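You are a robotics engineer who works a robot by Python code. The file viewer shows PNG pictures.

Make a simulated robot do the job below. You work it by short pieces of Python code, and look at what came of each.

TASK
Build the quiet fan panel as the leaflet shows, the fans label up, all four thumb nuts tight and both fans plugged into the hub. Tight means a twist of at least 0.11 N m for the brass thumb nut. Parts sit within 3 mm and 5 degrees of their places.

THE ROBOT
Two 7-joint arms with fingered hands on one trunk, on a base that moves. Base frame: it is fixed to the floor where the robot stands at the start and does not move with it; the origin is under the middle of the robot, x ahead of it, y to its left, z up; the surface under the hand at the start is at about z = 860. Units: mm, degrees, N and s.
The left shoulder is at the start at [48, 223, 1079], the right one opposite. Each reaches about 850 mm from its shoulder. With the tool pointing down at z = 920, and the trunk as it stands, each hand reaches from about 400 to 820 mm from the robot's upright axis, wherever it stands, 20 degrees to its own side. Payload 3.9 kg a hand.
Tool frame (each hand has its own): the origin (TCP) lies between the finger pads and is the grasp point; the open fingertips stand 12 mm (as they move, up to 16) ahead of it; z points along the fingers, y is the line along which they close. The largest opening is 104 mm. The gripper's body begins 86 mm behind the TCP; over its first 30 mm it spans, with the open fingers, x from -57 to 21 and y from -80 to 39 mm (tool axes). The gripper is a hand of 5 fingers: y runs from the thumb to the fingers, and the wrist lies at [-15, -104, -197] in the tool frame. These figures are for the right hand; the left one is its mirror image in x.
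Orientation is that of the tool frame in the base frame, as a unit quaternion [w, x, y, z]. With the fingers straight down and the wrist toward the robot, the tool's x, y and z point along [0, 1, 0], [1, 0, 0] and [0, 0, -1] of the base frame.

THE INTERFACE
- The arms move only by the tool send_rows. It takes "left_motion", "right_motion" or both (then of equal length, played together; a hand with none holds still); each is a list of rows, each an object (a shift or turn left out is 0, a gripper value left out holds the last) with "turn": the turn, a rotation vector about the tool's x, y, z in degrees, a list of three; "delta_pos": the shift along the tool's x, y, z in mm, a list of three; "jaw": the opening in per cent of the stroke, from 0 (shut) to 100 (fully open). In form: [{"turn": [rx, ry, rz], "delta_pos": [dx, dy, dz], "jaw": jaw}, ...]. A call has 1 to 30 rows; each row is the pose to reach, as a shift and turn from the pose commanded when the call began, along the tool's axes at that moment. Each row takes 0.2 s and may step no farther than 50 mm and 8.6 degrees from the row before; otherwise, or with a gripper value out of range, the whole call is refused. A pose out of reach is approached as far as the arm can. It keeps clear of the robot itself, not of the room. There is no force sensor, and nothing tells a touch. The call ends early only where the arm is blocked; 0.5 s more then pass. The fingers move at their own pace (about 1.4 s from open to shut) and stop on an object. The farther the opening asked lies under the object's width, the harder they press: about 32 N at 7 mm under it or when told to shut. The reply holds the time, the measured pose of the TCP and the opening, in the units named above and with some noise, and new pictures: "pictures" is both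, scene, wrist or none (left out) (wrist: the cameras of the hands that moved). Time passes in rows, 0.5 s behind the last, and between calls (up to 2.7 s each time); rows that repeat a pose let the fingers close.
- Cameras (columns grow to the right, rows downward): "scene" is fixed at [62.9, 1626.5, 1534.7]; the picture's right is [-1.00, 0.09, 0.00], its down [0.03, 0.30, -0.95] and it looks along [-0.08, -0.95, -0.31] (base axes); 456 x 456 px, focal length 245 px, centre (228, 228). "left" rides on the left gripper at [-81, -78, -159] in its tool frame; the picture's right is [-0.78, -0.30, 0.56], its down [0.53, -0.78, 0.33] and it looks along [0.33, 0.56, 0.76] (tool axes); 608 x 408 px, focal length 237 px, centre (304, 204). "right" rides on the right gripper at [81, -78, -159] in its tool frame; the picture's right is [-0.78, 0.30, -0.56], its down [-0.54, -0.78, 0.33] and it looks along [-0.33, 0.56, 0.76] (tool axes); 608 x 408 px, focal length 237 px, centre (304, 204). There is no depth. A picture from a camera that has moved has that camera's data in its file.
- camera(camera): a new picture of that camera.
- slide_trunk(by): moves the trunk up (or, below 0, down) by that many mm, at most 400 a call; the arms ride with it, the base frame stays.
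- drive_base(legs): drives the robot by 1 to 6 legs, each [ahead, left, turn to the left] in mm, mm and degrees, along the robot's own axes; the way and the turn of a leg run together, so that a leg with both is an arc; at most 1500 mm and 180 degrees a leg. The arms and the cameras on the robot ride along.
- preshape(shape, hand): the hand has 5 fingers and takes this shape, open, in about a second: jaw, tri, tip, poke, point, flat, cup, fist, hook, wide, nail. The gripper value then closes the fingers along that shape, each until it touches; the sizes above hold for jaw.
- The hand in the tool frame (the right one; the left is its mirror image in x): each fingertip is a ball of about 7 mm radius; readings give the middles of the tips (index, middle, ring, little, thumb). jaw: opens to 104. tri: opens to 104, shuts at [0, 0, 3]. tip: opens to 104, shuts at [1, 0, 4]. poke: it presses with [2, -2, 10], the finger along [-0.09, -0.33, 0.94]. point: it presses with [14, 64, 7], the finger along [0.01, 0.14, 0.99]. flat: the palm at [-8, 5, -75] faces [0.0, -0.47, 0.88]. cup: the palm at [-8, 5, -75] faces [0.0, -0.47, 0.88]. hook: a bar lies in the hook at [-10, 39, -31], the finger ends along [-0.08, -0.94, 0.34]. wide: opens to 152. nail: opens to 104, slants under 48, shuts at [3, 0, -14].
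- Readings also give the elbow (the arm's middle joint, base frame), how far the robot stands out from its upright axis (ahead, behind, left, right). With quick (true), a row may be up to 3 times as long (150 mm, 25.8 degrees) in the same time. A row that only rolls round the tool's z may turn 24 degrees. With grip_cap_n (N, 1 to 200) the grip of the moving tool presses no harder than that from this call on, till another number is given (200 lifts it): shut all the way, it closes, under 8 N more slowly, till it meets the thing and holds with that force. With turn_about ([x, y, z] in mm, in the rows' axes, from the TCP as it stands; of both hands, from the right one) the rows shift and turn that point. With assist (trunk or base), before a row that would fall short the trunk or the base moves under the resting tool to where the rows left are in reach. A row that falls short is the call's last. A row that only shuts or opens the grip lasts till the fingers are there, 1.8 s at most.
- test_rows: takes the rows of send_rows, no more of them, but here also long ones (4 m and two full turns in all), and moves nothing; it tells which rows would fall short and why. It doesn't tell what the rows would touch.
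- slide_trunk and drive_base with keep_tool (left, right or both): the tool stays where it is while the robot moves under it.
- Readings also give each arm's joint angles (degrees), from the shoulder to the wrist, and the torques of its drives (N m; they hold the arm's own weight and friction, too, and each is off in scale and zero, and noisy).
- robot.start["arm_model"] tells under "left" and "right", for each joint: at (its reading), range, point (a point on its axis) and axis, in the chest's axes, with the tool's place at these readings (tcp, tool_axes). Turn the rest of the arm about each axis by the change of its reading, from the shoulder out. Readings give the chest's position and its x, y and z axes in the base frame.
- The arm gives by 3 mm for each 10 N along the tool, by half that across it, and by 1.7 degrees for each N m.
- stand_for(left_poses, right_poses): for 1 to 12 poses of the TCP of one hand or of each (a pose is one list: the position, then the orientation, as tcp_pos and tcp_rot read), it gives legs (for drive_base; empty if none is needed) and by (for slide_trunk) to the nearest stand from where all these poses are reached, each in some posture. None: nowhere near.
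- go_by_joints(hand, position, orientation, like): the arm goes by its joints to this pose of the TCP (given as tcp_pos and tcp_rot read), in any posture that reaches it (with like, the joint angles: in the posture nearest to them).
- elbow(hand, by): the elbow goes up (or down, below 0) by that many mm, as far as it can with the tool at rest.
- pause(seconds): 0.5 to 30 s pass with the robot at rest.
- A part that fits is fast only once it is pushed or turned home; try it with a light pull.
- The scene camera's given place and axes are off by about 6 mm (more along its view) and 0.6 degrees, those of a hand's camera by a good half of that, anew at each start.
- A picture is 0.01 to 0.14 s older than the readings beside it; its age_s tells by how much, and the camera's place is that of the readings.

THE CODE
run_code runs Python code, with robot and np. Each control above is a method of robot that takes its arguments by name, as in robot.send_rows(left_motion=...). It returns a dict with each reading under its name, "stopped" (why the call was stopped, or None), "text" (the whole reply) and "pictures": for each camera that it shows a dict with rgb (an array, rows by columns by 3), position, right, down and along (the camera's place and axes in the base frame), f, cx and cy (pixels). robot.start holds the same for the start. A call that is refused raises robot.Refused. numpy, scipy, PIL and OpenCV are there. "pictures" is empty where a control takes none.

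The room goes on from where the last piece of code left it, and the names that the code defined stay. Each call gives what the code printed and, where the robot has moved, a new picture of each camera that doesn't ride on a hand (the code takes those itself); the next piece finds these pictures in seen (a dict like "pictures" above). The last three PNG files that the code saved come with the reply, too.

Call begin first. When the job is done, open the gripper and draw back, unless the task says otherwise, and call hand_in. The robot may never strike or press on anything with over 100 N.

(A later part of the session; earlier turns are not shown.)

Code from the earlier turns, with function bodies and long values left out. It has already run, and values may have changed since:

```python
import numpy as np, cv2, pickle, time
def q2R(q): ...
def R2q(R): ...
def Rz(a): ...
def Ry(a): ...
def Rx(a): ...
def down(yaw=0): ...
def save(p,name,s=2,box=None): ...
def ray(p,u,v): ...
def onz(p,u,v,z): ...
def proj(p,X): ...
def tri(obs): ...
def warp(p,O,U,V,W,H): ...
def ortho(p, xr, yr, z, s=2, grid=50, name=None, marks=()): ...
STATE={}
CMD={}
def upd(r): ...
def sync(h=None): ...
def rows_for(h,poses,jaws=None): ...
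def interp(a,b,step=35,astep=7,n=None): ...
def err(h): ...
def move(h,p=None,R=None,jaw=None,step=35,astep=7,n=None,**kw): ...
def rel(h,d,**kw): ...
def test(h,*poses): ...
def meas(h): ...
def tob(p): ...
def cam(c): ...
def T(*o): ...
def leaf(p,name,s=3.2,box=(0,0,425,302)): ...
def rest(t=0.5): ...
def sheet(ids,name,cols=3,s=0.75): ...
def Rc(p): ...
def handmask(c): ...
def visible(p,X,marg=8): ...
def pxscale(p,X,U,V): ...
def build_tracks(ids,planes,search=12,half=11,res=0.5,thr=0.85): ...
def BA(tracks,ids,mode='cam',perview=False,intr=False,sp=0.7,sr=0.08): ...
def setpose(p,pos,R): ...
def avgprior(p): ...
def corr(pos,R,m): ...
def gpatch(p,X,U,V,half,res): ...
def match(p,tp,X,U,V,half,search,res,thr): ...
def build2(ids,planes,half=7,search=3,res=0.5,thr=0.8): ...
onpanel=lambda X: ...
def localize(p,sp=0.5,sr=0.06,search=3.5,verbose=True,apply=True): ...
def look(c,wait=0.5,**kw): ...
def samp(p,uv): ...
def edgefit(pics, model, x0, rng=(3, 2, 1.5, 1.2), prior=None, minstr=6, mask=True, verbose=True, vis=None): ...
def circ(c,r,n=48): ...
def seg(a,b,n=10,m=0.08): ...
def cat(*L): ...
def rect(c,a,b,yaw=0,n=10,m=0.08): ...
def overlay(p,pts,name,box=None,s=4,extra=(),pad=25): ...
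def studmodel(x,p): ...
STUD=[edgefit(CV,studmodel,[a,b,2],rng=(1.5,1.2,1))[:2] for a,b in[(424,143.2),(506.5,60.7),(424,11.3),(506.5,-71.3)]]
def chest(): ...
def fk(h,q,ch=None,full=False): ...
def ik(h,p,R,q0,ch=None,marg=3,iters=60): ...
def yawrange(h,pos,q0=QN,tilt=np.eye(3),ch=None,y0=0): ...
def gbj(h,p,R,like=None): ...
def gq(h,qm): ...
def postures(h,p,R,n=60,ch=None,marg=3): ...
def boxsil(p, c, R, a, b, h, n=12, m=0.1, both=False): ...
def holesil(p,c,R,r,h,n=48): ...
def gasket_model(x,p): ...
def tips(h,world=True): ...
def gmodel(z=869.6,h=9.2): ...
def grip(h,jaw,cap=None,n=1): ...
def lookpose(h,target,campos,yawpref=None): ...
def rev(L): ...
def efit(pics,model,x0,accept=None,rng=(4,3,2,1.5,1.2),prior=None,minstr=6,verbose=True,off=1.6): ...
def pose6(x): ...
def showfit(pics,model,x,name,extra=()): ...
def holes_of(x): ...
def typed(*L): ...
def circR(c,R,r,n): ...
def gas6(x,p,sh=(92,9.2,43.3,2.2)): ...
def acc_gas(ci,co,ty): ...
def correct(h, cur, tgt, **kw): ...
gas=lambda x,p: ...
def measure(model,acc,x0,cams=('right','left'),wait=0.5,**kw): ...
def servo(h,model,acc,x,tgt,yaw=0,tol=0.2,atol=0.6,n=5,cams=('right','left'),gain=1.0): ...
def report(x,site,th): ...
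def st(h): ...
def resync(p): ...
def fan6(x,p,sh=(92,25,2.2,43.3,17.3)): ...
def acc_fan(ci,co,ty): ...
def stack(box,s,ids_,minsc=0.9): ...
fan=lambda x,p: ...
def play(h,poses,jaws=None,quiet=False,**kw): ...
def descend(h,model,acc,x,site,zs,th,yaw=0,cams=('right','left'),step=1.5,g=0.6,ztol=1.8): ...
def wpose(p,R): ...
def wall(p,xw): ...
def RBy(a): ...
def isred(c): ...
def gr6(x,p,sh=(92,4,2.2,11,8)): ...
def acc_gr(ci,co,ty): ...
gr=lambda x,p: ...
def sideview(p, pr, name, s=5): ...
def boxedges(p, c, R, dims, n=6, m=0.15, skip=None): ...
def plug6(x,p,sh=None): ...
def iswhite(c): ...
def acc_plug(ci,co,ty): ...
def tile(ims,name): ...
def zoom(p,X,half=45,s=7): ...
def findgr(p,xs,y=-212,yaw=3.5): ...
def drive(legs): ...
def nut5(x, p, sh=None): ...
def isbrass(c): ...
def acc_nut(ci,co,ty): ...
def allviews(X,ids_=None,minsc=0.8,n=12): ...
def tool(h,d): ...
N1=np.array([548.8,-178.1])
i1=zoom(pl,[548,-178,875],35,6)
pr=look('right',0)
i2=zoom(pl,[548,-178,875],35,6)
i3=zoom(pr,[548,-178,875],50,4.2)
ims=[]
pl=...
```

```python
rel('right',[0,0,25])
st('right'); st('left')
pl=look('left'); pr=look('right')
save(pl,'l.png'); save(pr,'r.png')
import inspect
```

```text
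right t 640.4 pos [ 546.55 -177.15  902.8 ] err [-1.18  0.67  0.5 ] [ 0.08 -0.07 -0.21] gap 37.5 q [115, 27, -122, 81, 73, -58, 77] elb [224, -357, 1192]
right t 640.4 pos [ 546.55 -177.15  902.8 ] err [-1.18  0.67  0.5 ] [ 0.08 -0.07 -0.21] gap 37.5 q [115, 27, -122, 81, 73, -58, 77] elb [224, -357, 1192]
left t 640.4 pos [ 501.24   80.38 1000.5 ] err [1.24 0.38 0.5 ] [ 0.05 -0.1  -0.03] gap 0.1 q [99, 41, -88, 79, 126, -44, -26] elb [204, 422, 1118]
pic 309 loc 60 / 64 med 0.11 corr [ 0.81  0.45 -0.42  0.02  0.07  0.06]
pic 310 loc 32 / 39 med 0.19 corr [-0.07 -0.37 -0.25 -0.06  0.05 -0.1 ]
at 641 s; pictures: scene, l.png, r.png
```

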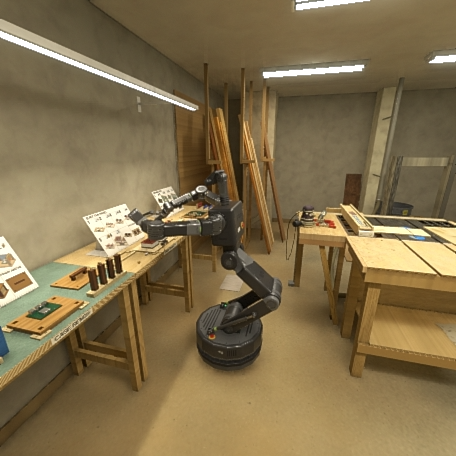

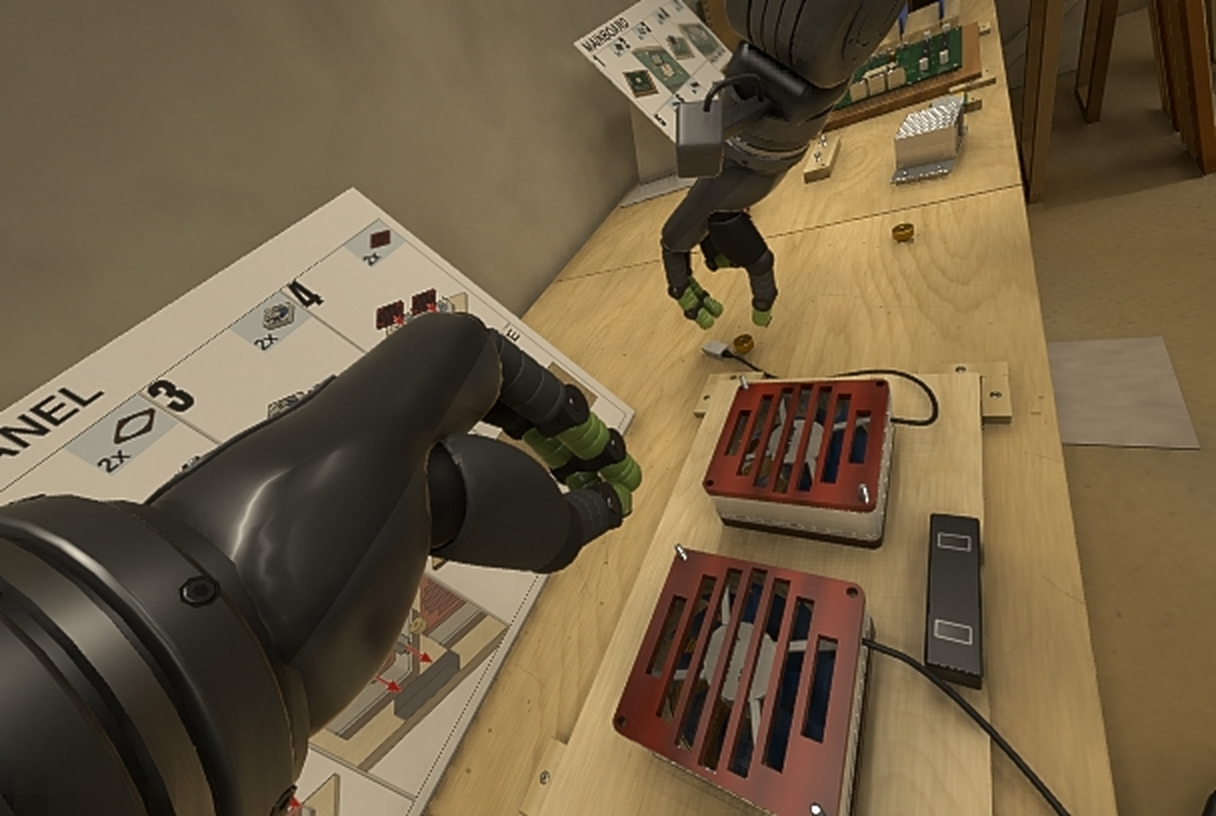

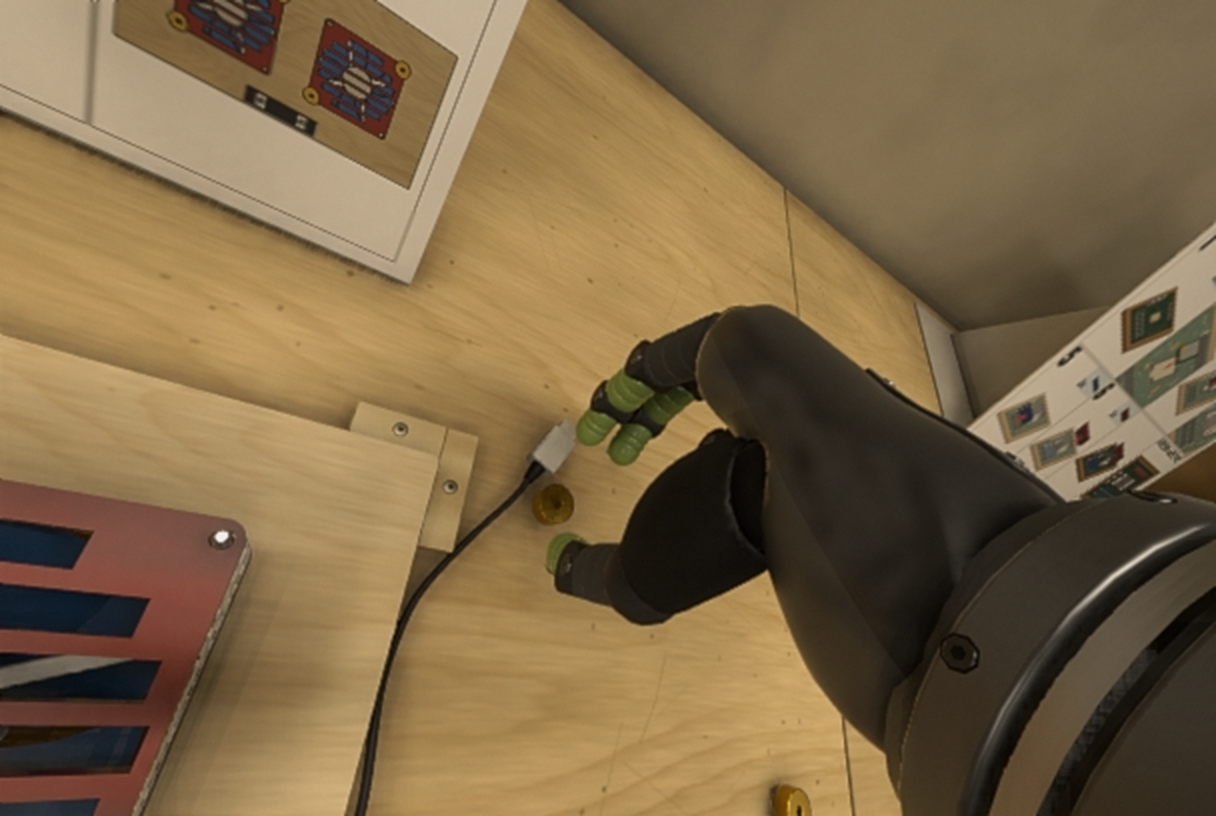

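```python
tp=tips('right')
print(tp)
ortho(pr,(500,630),(-230,-110),869.4,s=6,grid=10,name='a.png')
ortho(pl,(500,630),(-230,-110),869.4,s=6,grid=10,name='b.png')
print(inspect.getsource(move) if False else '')
```

```text
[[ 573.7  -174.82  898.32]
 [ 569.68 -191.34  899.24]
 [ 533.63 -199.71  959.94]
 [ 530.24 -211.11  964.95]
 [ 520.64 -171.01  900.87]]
at 641 s; pictures: a.png, b.png
```

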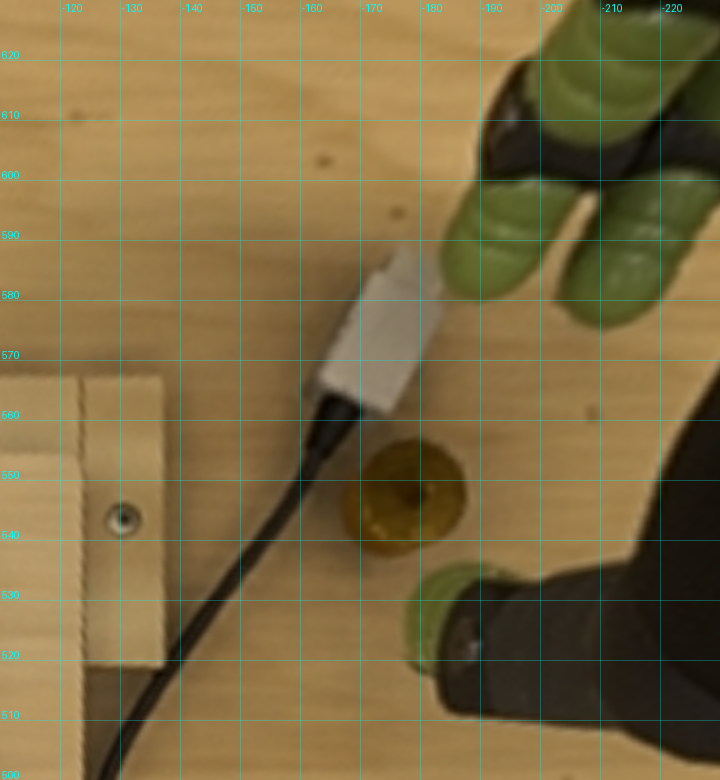

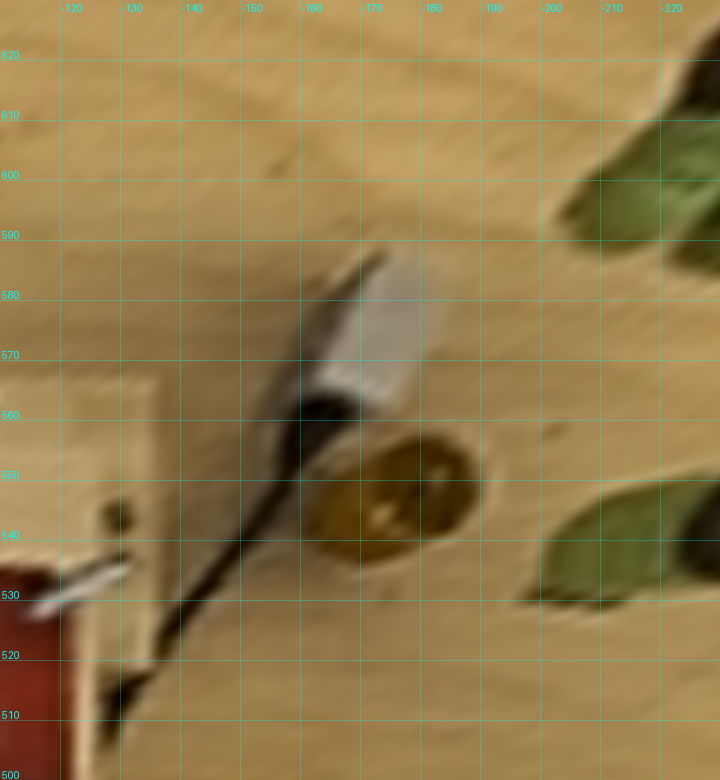

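```python
move('right',[547.0,-177.4,895],down(-52),jaw=28)
pl=look('left'); pr=look('right')
x=efit([pl,pr],nut5,[547.7,-178.3,872.3,0,0],accept=acc_nut,off=1.4)
print(x)
st('right'); print(tips('right'))
showfit([pl,pr],nut5,x[0] if isinstance(x,tuple) else x,'a.png')
ortho(pr,(500,630),(-230,-110),872.3,s=6,grid=10,name='b.png')
```

```text
right t 643.8 pos [ 547.24 -178.18  893.6 ] err [ 0.24 -0.78 -1.4 ] [ 0.16 -0.04 -0.05] gap 28.3 q [111, 15, -122, 68, 78, -79, 106] elb [250, -298, 1183]
pic 311 loc 63 / 65 med 0.09 corr [ 0.8   0.36 -0.46  0.02  0.05  0.07]
pic 312 loc 13 / 22 med 0.32 corr [ 0.29 -0.04  0.06  0.06  0.02 -0.1 ]
fit [ 546.93 -177.64  871.5    -6.5    -1.96] n [32, 43] med 0.16 inl 0.89 sd [0.14 0.21 0.29 1.69 1.34]
[ 546.93 -177.64  871.5    -6.5    -1.96]
right t 644.8 pos [ 547.24 -178.18  893.6 ] err [ 0.24 -0.78 -1.4 ] [ 0.16 -0.04 -0.05] gap 28.3 q [111, 15, -122, 68, 78, -79, 106] elb [250, -298, 1183]
[[ 568.07 -190.08  889.38]
 [ 553.28 -201.36  889.54]
 [ 522.93 -188.5   948.35]
 [ 514.38 -194.8   954.63]
 [ 532.76 -159.92  891.34]]
at 645 s; pictures: scene, a.png, b.png
```

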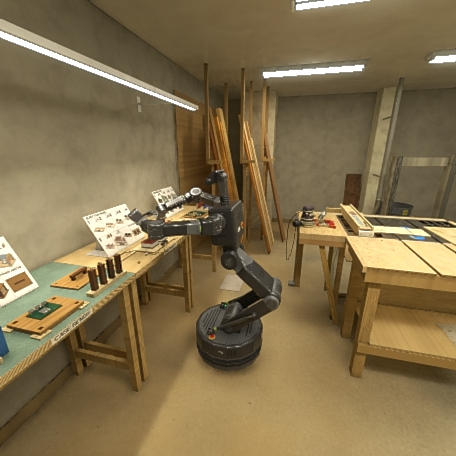

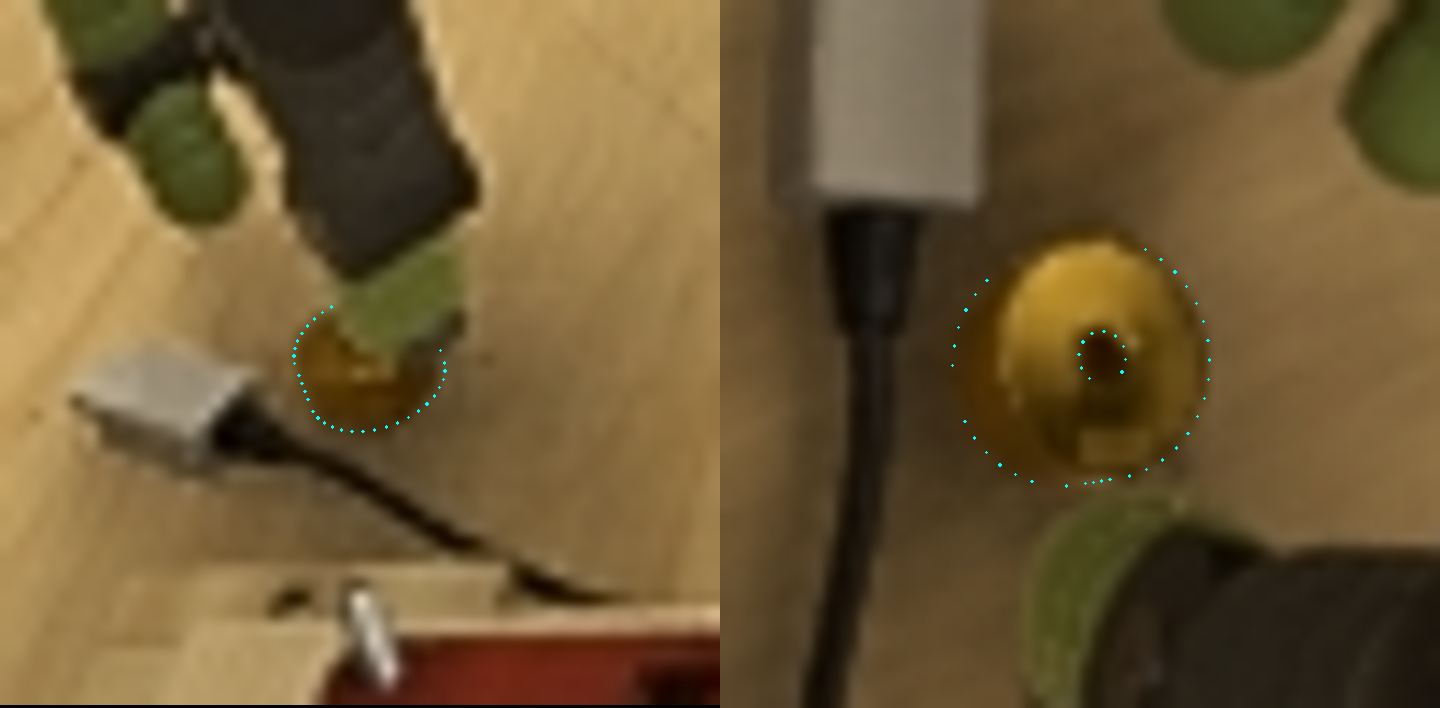

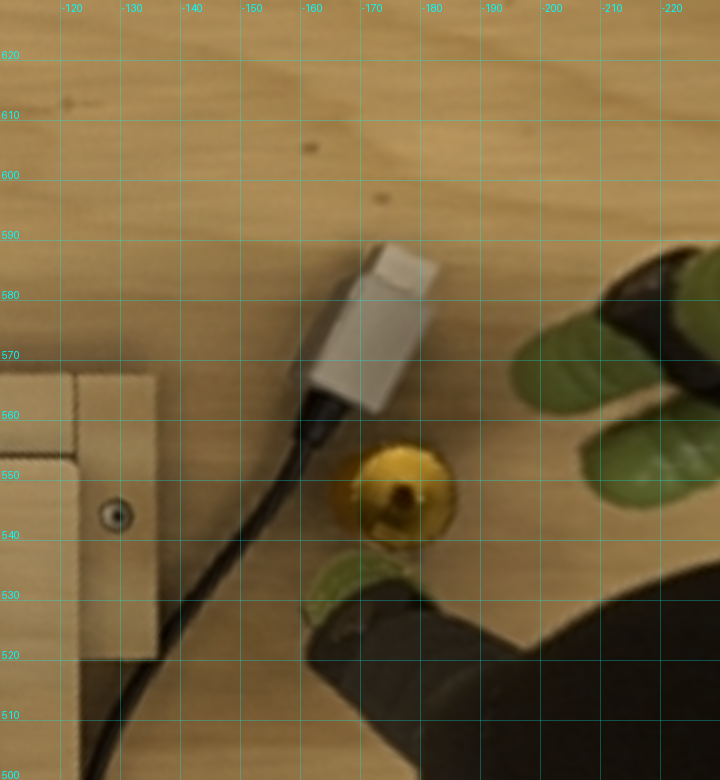

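```python
yaw=-52
R=down(yaw)
nut=np.array([547.1,-177.5])
c=nut-R[:2,1]*1.0-R[:2,0]*0.2
move('right',[c[0],c[1],880],R,step=8)
move('right',[c[0],c[1],875],R,step=4)
move('right',[c[0],c[1],872.3],R,step=4)
print(tips('right'))
pl=look('left'); pr=look('right')
tile([zoom(pl,[547,-177,868],30,9),zoom(pr,[547,-177,868],40,7)],'a.png')
```

```text
right t 645.5 pos [ 545.87 -177.61  880.5 ] err [-0.46 -0.78  0.5 ] [-0.    0.   -0.05] gap 28.3 q [110, 15, -122, 68, 77, -78, 108] elb [251, -295, 1176]
right t 646.1 pos [ 545.83 -176.35  875.1 ] err [-0.49  0.49  0.1 ] [-0.    0.   -0.05] gap 28.3 q [109, 15, -122, 68, 76, -78, 108] elb [250, -296, 1172]
right t 646.7 pos [ 546.13 -176.88  873.2 ] err [-0.19 -0.04  0.9 ] [ 0.16 -0.04 -0.05] gap 28.3 q [109, 15, -122, 68, 76, -78, 108] elb [255, -294, 1169]
[[ 566.96 -188.78  868.98]
 [ 552.17 -200.06  869.14]
 [ 521.82 -187.21  927.95]
 [ 513.27 -193.5   934.23]
 [ 531.65 -158.62  870.94]]
pic 313 loc 63 / 66 med 0.09 corr [ 0.84  0.38 -0.48  0.02  0.05  0.07]
pic 314 loc 9 / 17 med 0.33 corr [-0.18  0.16  0.35  0.04  0.   -0.07]
at 648 s; pictures: scene, a.png
```

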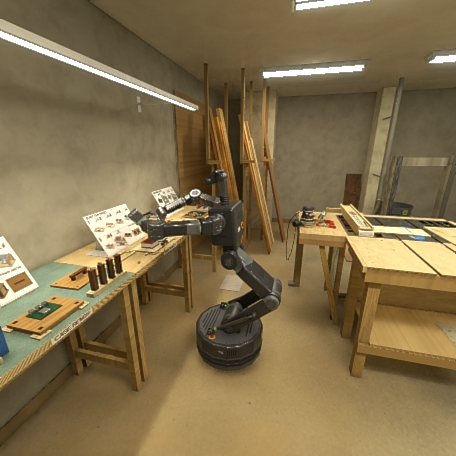

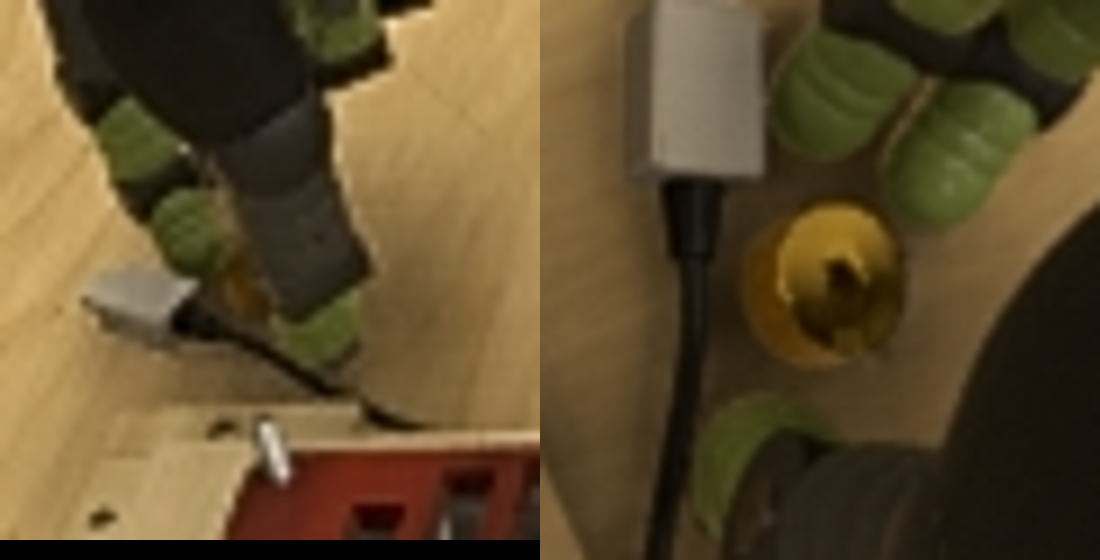

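```python
move('right',[c[0],c[1],871.5],R,step=4)
grip('right',0,cap=6,n=2)
print(tips('right',world=False))
grip('right',0,cap=15,n=2)
print(tips('right',world=False))
rel('right',[0,0,8],step=4)
rel('right',[0,0,22],step=8)
print(tips('right',world=False))
pl=look('left'); pr=look('right')
X=pr['pt']+pr['Rt']@np.array([0,0,3])
tile([zoom(pl,X,30,9),zoom(pr,X,40,7)],'a.png')
```

```text
right t 648.2 pos [ 546.35 -176.9   873.  ] err [ 0.03 -0.07  1.5 ] [ 0.16 -0.04 -0.05] gap 28.4 q [109, 15, -122, 68, 76, -78, 108] elb [253, -297, 1169]
right t 649.7 pos [ 546.51 -176.74  872.9 ] err [0.18 0.09 1.4 ] [ 0.16 -0.04 -0.05] gap 9.4 q [109, 15, -122, 68, 76, -78, 108] elb [253, -297, 1169]
   tips [[8.6, 11.2, 4.0], [-8.2, 10.7, 3.5], [-24.9, -8.3, -58.8], [-36.0, -7.8, -65.6], [-0.6, -14.6, 2.9]]
[[  8.6  11.2   4. ]
 [ -8.2  10.7   3.5]
 [-24.9  -8.3 -58.8]
 [-36.   -7.8 -65.6]
 [ -0.6 -14.6   2.9]]
right t 650.4 pos [ 546.74 -177.08  872.9 ] err [ 0.41 -0.25  1.4 ] [ 0.16 -0.04 -0.05] gap 7.7 q [109, 15, -122, 68, 76, -78, 108] elb [253, -297, 1169]
   tips [[8.6, 11.2, 4.0], [-10.2, 9.4, 3.3], [-25.1, -6.1, -63.7], [-36.4, -6.8, -69.3], [-0.5, -12.6, 3.7]]
[[  8.6  11.2   4. ]
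 [-10.2   9.4   3.3]
 [-25.1  -6.1 -63.7]
 [-36.4  -6.8 -69.3]
 [ -0.5 -12.6   3.7]]
right t 651.2 pos [ 546.69 -177.53  878.7 ] err [ 0.36 -0.69 -0.8 ] [ 0.16 -0.04 -0.05] gap 6.8 q [110, 15, -122, 68, 76, -78, 108] elb [251, -297, 1172]
right t 652.1 pos [ 545.85 -175.81  901.  ] err [-0.48  1.02 -0.5 ] [ 0.16 -0.04 -0.05] gap 6.8 q [112, 15, -122, 69, 78, -79, 106] elb [249, -296, 1186]
[[  8.5  10.7   3.3]
 [-10.2   9.4   3.3]
 [-24.9  -4.6 -65.7]
 [-37.2  -6.6 -70.3]
 [ -0.5 -12.6   3.7]]
pic 315 loc 61 / 64 med 0.09 corr [ 0.77  0.38 -0.47  0.02  0.06  0.07]
pic 316 loc 13 / 24 med 0.34 corr [ 0.74 -0.22  0.04  0.05  0.04 -0.06]
at 653 s; pictures: scene, a.png
```

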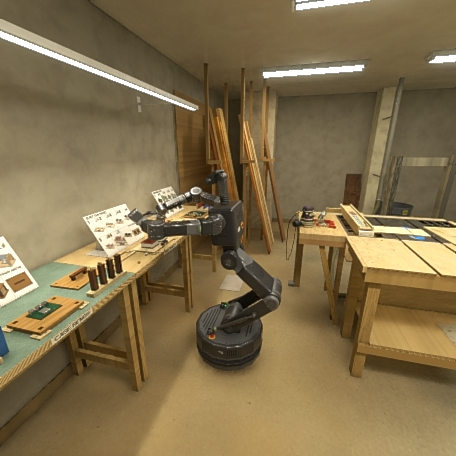

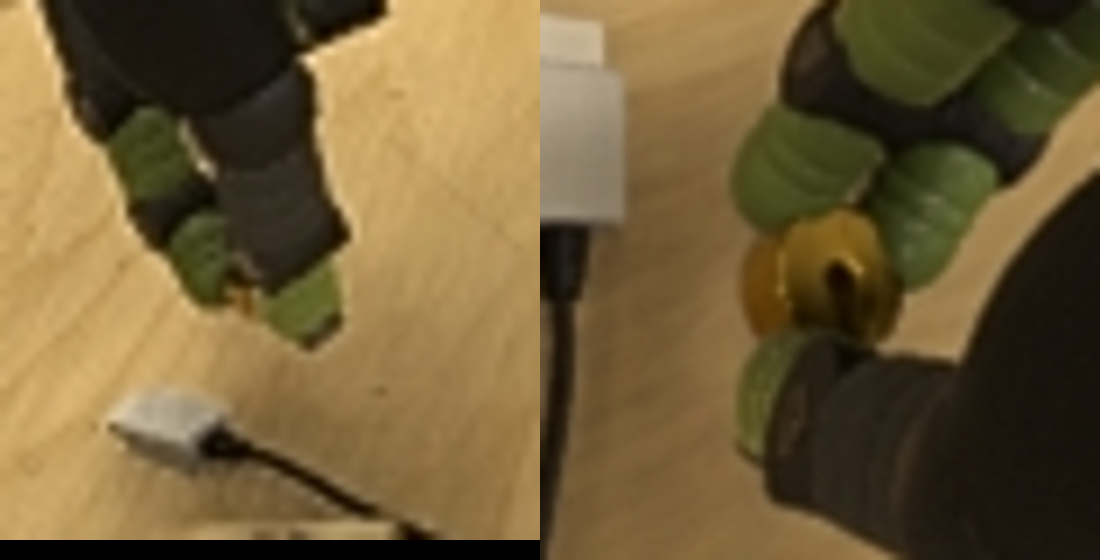

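```python
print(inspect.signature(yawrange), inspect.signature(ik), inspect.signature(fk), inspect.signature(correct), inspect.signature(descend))
print(STUD)
move('right',[546,-177,965],down(-52),step=20)
move('right',[505.6,-71.2,965],down(0),step=25)
print(test('right',*[([505.6,-71.2,940],down(y)) for y in range(0,201,40)]))
print(test('right',*[([505.6,-71.2,940],down(y)) for y in range(0,-141,-20)]))
print(STATE.keys())
```

```text
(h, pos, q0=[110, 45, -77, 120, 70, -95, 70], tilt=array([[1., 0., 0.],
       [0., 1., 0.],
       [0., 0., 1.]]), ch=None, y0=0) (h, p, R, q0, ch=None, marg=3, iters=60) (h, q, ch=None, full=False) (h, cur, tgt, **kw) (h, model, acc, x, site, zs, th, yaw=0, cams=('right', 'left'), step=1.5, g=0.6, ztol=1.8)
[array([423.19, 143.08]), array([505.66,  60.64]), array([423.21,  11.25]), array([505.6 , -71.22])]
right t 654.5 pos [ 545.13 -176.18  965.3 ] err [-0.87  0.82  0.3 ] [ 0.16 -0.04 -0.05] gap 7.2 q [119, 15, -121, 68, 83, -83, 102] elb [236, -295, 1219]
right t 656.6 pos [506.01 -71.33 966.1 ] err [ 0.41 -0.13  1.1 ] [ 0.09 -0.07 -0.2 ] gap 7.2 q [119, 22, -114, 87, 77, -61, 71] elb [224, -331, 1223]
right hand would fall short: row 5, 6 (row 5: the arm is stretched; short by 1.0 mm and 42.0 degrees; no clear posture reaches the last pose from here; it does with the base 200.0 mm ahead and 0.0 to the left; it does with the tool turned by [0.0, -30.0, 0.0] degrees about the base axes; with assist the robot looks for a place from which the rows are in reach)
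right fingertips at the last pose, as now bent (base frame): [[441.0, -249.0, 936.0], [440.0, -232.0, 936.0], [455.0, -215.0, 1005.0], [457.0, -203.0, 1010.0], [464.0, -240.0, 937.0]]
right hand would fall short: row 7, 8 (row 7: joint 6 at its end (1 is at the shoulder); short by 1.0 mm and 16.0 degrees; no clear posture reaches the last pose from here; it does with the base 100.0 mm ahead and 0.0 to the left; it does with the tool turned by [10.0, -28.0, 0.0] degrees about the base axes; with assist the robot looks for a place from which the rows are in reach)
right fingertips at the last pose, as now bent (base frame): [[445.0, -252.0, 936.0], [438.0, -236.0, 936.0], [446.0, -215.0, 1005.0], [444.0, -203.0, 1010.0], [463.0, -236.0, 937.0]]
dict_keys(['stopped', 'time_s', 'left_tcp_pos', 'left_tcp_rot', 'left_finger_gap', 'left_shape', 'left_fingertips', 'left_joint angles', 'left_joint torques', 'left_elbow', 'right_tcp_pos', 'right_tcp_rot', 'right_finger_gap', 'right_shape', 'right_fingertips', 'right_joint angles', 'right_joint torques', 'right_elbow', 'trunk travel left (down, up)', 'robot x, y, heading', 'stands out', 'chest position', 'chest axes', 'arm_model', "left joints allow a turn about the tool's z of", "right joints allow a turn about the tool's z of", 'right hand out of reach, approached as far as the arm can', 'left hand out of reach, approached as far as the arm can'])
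at 657 s; pictures: scene
```

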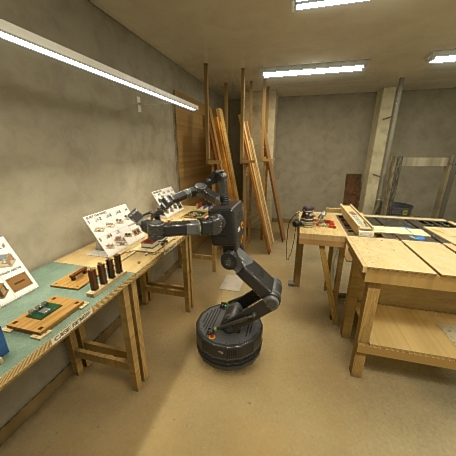

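```python
S=STUD[3]
move('right',[S[0],S[1],946],down(0),step=10)
pl=look('left'); pr=look('right')
X=pr['pt']+pr['Rt']@np.array([0,1,0.5])
print(pr['pt'])
x=efit([pl,pr],nut5,[X[0],X[1],X[2],0,0],accept=acc_nut,off=1.4)
showfit([pl,pr],nut5,x,'a.png')
tile([zoom(pl,X-[0,0,10],30,9),zoom(pr,X-[0,0,10],40,7)],'b.png')
save(pl,'l.png')
print(STATE["right joints allow a turn about the tool's z of"])
```

```text
right t 657.5 pos [505.71 -71.66 947.  ] err [ 0.11 -0.44  1.  ] [ 0.23  0.12 -0.36] gap 7.2 q [117, 22, -114, 88, 75, -60, 73] elb [227, -332, 1215]
pic 317 loc 59 / 63 med 0.09 corr [ 0.49  0.7  -0.25  0.02  0.06  0.07]
pic 318 loc 77 / 86 med 0.09 corr [ 0.73  0.15  0.22  0.01 -0.01 -0.07]
[506.28 -72.45 947.47]
fit [507.74 -71.17 946.32 -10.37  14.63] n [33, 19] med 0.25 inl 0.73 sd [0.21 0.25 0.29 1.94 1.96]
[100.0, -110.0]
at 659 s; pictures: scene, a.png, b.png, l.png
```

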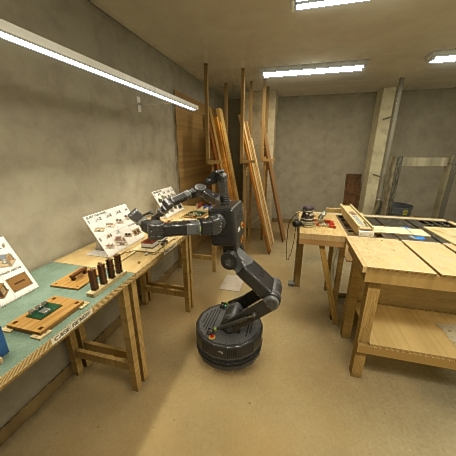

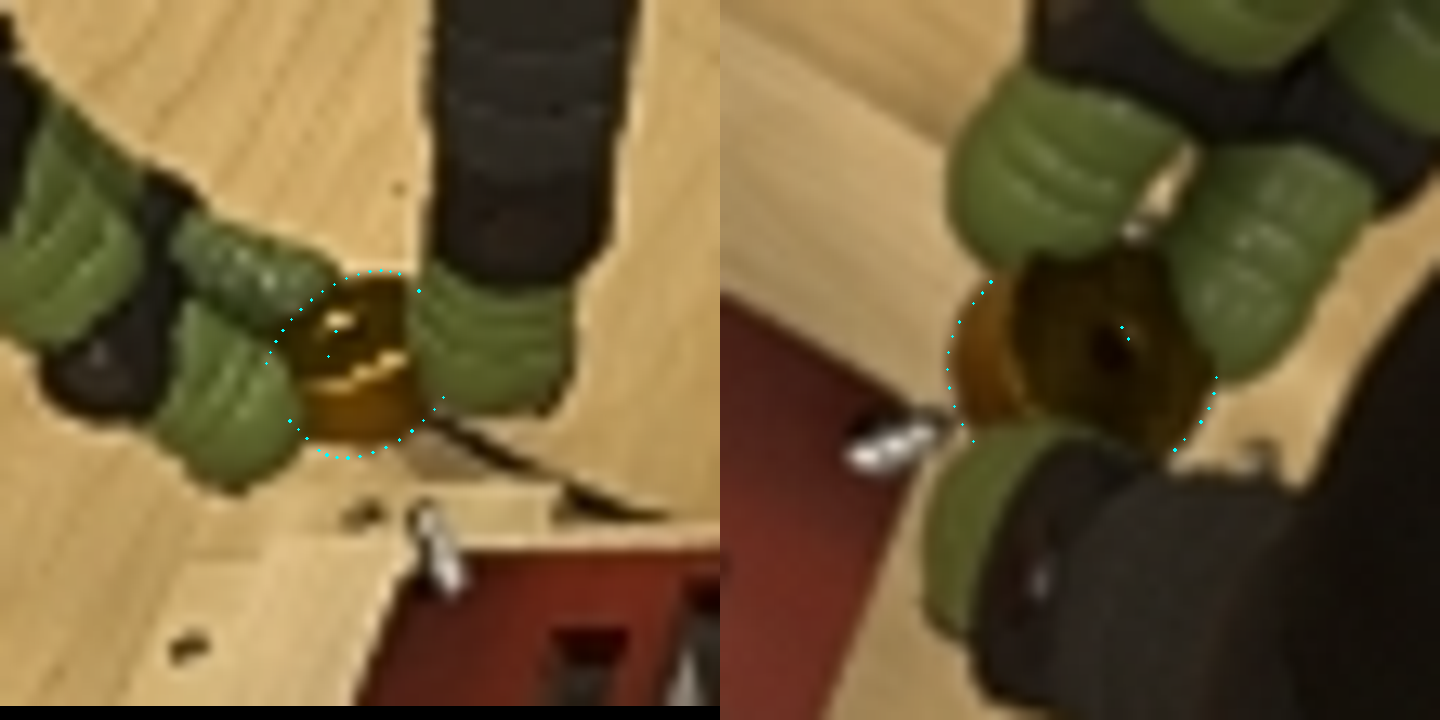

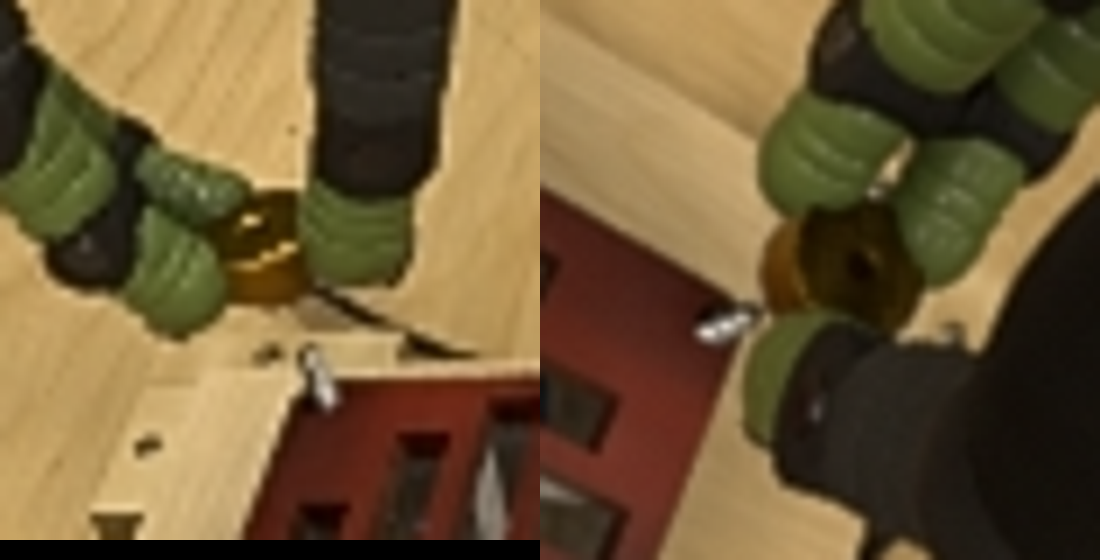

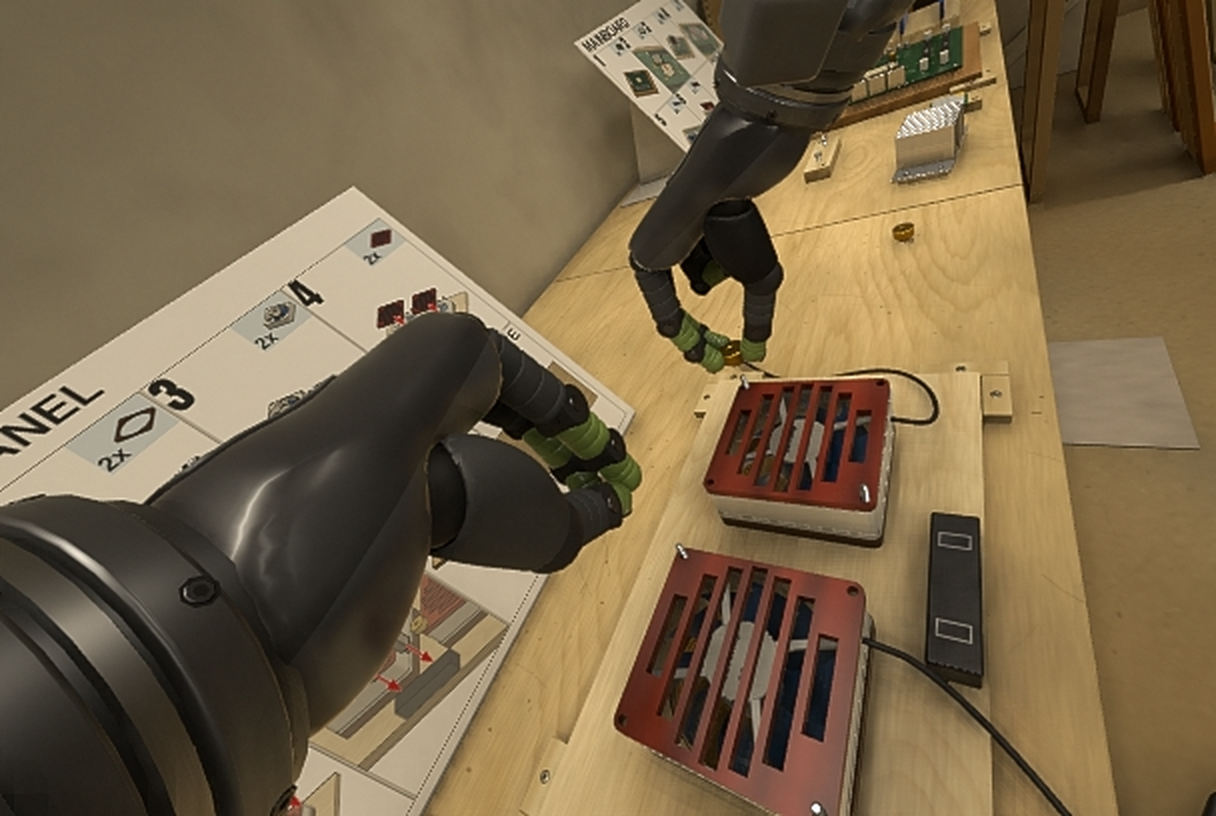

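```python
from PIL import Image, ImageDraw
import cv2
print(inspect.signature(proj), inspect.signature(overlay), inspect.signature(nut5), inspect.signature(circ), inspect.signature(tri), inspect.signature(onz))
def zov(p,X,curves,half=16,s=22,gain=1.0,cols=None):
    uv=np.array(proj(p,np.array([X],float)))[0]
    u0,v0=int(round(uv[0]))-half,int(round(uv[1]))-half
    im=p['rgb'].astype(np.float32)
    M=np.array([[s,0,-(u0)*s+ (s-1)/2*0],[0,s,-(v0)*s]],np.float32)
    out=cv2.warpAffine(im,M,(2*half*s,2*half*s),flags=cv2.INTER_CUBIC)
    out=np.clip(255*(np.clip(out,0,255)/255)**(1/gain),0,255).astype(np.uint8)
    I=Image.fromarray(out); d=ImageDraw.Draw(I)
    for k,cv in enumerate(curves):
        q=(np.array(proj(p,np.array(cv,float)))-[u0,v0])*s
        col=(cols[k] if cols else (0,255,255))
        for a in q: d.ellipse([a[0]-1.2,a[1]-1.2,a[0]+1.2,a[1]+1.2],fill=col)
    return I,(u0,v0,s)
def ring(c,r,R=np.eye(3),n=48):
    t=np.linspace(0,2*np.pi,n,endpoint=False)
    return np.array(c)+ (R@np.stack([r*np.cos(t),r*np.sin(t),0*t])).T
def nutcurves(x):
    R=Rx(x[3])@Ry(x[4]) if len(x)>3 else np.eye(3)
    c=np.array(x[:3]); z=R[:,2]
    return [ring(c,9,R),ring(c-8*z,9,R),ring(c,2,R,16),ring(c-12*z,5.5,R,24)]
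NC=[(0,255,255),(255,0,255),(0,255,255),(0,255,0)]
def nut3(x): return nut5([x[0],x[1],x[2],0,0])
x3=efit([pl,pr],nut3,[X[0],X[1],X[2]],accept=acc_nut,off=1.4)
def shownut(ps,x,name='a.png',extra=[],gain=1.5,half=16,s=22):
    ims=[zov(p,np.array(x[:3])-[0,0,6],nutcurves(x)+extra,cols=NC+[(255,255,0)]*len(extra),gain=gain,half=half,s=s)[0] for p in ps]
    W=sum(i.width for i in ims); T=Image.new('RGB',(W,ims[0].height)); o=0
    for i in ims: T.paste(i,(o,0)); o+=i.width
    T.save(name)
stud=lambda S:[ring([S[0],S[1],922.6],2,n=12),ring([S[0],S[1],913.3],2,n=12)]
shownut([pl,pr],x3,'a.png',stud(S))
shownut([pl,pr],x,'b.png',stud(S))
```

```text
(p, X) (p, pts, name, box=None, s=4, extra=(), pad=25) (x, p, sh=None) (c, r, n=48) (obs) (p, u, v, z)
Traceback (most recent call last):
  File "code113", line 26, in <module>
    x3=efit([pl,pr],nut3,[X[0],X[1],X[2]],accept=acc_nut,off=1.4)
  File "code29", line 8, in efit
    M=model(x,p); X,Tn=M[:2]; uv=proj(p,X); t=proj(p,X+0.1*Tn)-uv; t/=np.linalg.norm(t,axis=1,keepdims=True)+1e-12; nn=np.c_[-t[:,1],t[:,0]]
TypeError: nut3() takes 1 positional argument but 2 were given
at 659 s; pictures: none, as the robot has not moved
```

```python
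def nut3(x,p): return nut5([x[0],x[1],x[2],0,0],p)
x3=efit([pl,pr],nut3,[X[0],X[1],X[2]],accept=acc_nut,off=1.4)
def shownut(ps,x,name='a.png',extra=[],gain=1.5,half=16,s=22):
    ims=[zov(p,np.array(x[:3])-[0,0,6],nutcurves(x)+extra,cols=NC+[(255,255,0)]*len(extra),gain=gain,half=half,s=s)[0] for p in ps]
    W=sum(i.width for i in ims); T=Image.new('RGB',(W,ims[0].height)); o=0
    for i in ims: T.paste(i,(o,0)); o+=i.width
    T.save(name)
stud=lambda S:[ring([S[0],S[1],922.6],2,n=12),ring([S[0],S[1],913.3],2,n=12)]
shownut([pl,pr],x3,'a.png',stud(S),half=20,s=18)
shownut([pl,pr],x,'b.png',stud(S),half=20,s=18)
```

```text
fit [506.36 -71.74 946.83] n [34, 19] med 0.23 inl 0.72 sd [0.2  0.18 0.27]
at 659 s; pictures: a.png, b.png
```

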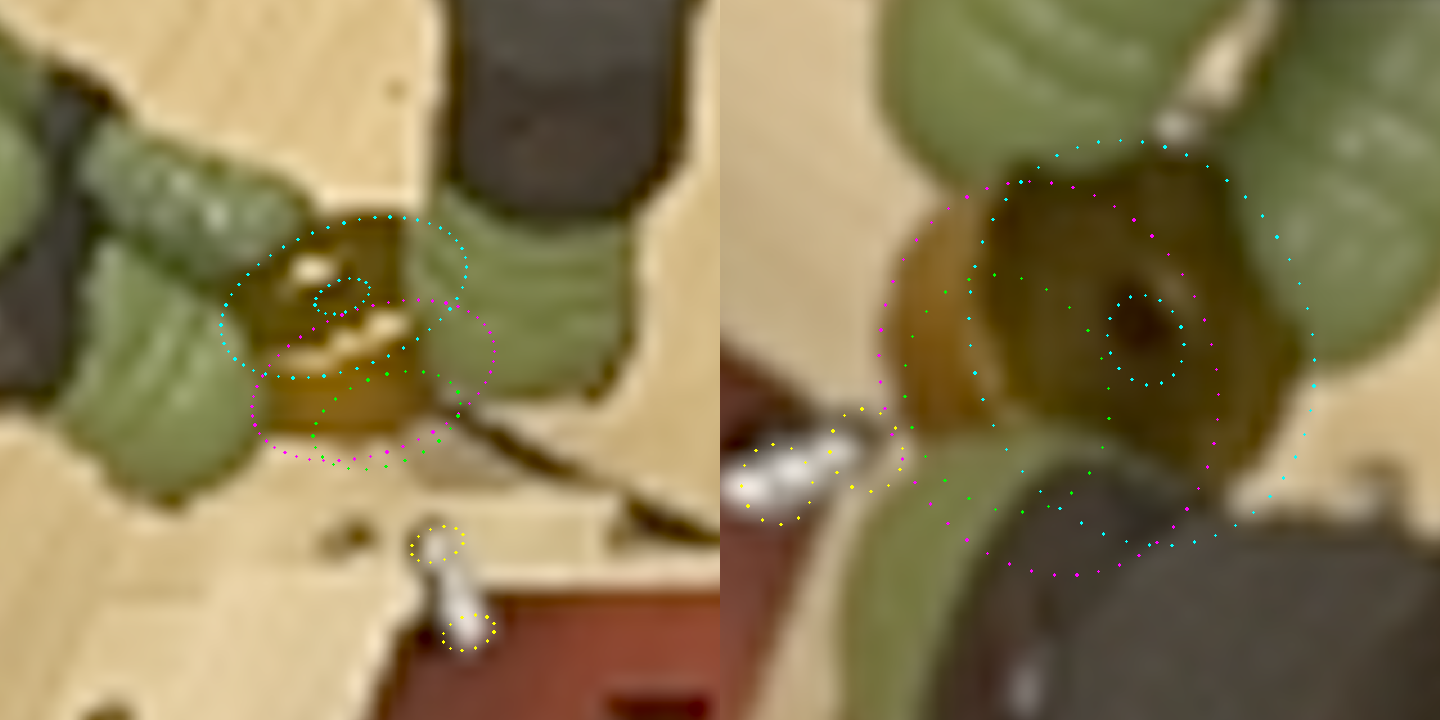

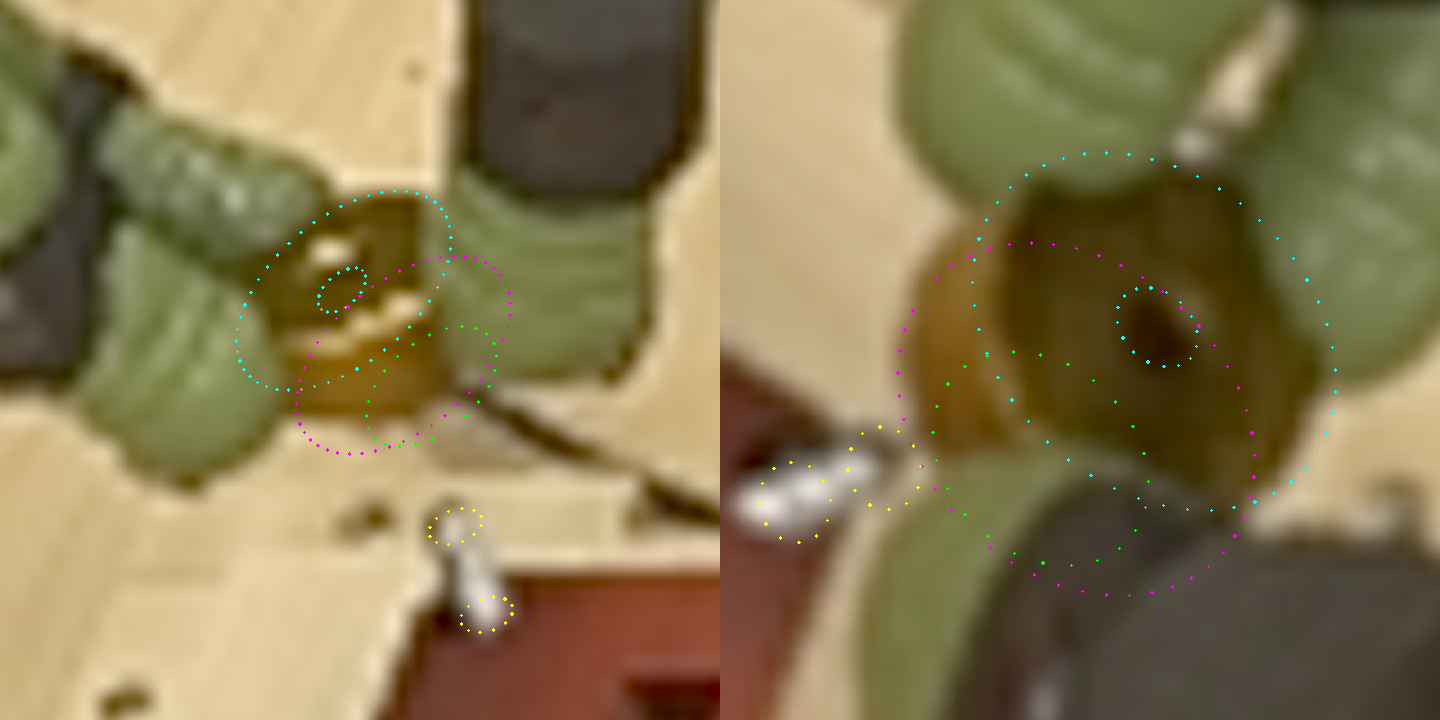

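```python
qL=np.array(STATE['left_joint angles'],float)
print(qL)
r_=fk('left',qL,full=True); print(type(r_), [np.shape(a) for a in r_]); print(r_)
r2=ik('left',np.array([500,80,1000.]),CMD['left'][1] if isinstance(CMD['left'],(list,tuple)) else CMD['left'],qL); print(r2)
print(CMD['left'])
print([ (j['range']) for j in robot.start['arm_model']['left']['joints']] if 'joints' in robot.start['arm_model']['left'] else robot.start['arm_model']['left'])
print(pl.keys())
```

```text
[ 98.4  40.9 -88.   79.  126.3 -43.9 -25.8]
<class 'tuple'> [(3,), (3, 3), (7, 3), (7, 3)]
(array([ 499.  ,   82.23, 1000.45]), array([[ 0.82,  0.57,  0.  ],
       [ 0.52, -0.74, -0.42],
       [-0.24,  0.35, -0.91]]), array([[ -59.08,  155.93, 1105.5 ],
       [ -58.7 ,  225.43, 1105.27],
       [  15.87,  289.39, 1108.4 ],
       [ 202.87,  423.42, 1116.98],
       [ 290.82,  378.96, 1124.3 ],
       [ 451.37,  251.25, 1139.  ],
       [ 470.35,  208.01, 1110.77]]), array([[-0.01, -1.  ,  0.  ],
       [-0.04,  0.  ,  1.  ],
       [-0.76, -0.65, -0.03],
       [ 0.07, -0.03, -1.  ],
       [-0.78,  0.62, -0.07],
       [-0.54, -0.61,  0.58],
       [-0.35,  0.79,  0.51]]))
(array([ 98.5 ,  40.48, -88.19,  78.72, 126.15, -43.81, -25.45]), True)
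(array([ 500.,   80., 1000.]), array([[ 0.82,  0.57, -0.  ],
       [ 0.52, -0.74, -0.42],
       [-0.24,  0.35, -0.91]]))
{'at': [116.53, -5.5, -59.63, 71.88, 60.85, -112.62, 66.58], 'range': [[-66.0, 170.0], [-23.0, 147.0], [-147.0, 147.0], [2.0, 144.0], [-164.0, 164.0], [-115.0, 115.0], [-172.0, 172.0]], 'point': [[39.1, 156.4, 0.1], [39.1, 225.9, -0.1], [126.6, 216.6, 43.7], [324.8, 177.7, 154.2], [342.7, 99.5, 211.9], [340.9, -74.2, 322.0], [379.5, -74.4, 282.8]], 'axis': [[-0.0004, -1.0, 0.0027], [-0.4473, 0.0025, 0.8944], [-0.8902, 0.095, -0.4455], [0.3424, -0.5055, -0.792], [0.0087, 0.8446, -0.5353], [-0.6538, -0.4003, -0.6422], [-0.7018, 0.0034, 0.7124]], 'slides': [False, False, False, False, False, False, False], 'tcp': [470.4, -90.1, 140.3], 'tool_axes': [[0.0003, 1.0, -0.0045], [0.9913, 0.0003, 0.1317], [0.1317, -0.0045, -0.9913]]}
dict_keys(['position', 'right', 'down', 'along', 'f', 'cx', 'cy', 'age_s', 'rgb', 'cam', 'tcp', 'R', 'tips', 'base', 'id', 'raw', 'prior', 'cmd', 'nloc', 'Rt', 'pt'])
at 659 s; pictures: none, as the robot has not moved
```

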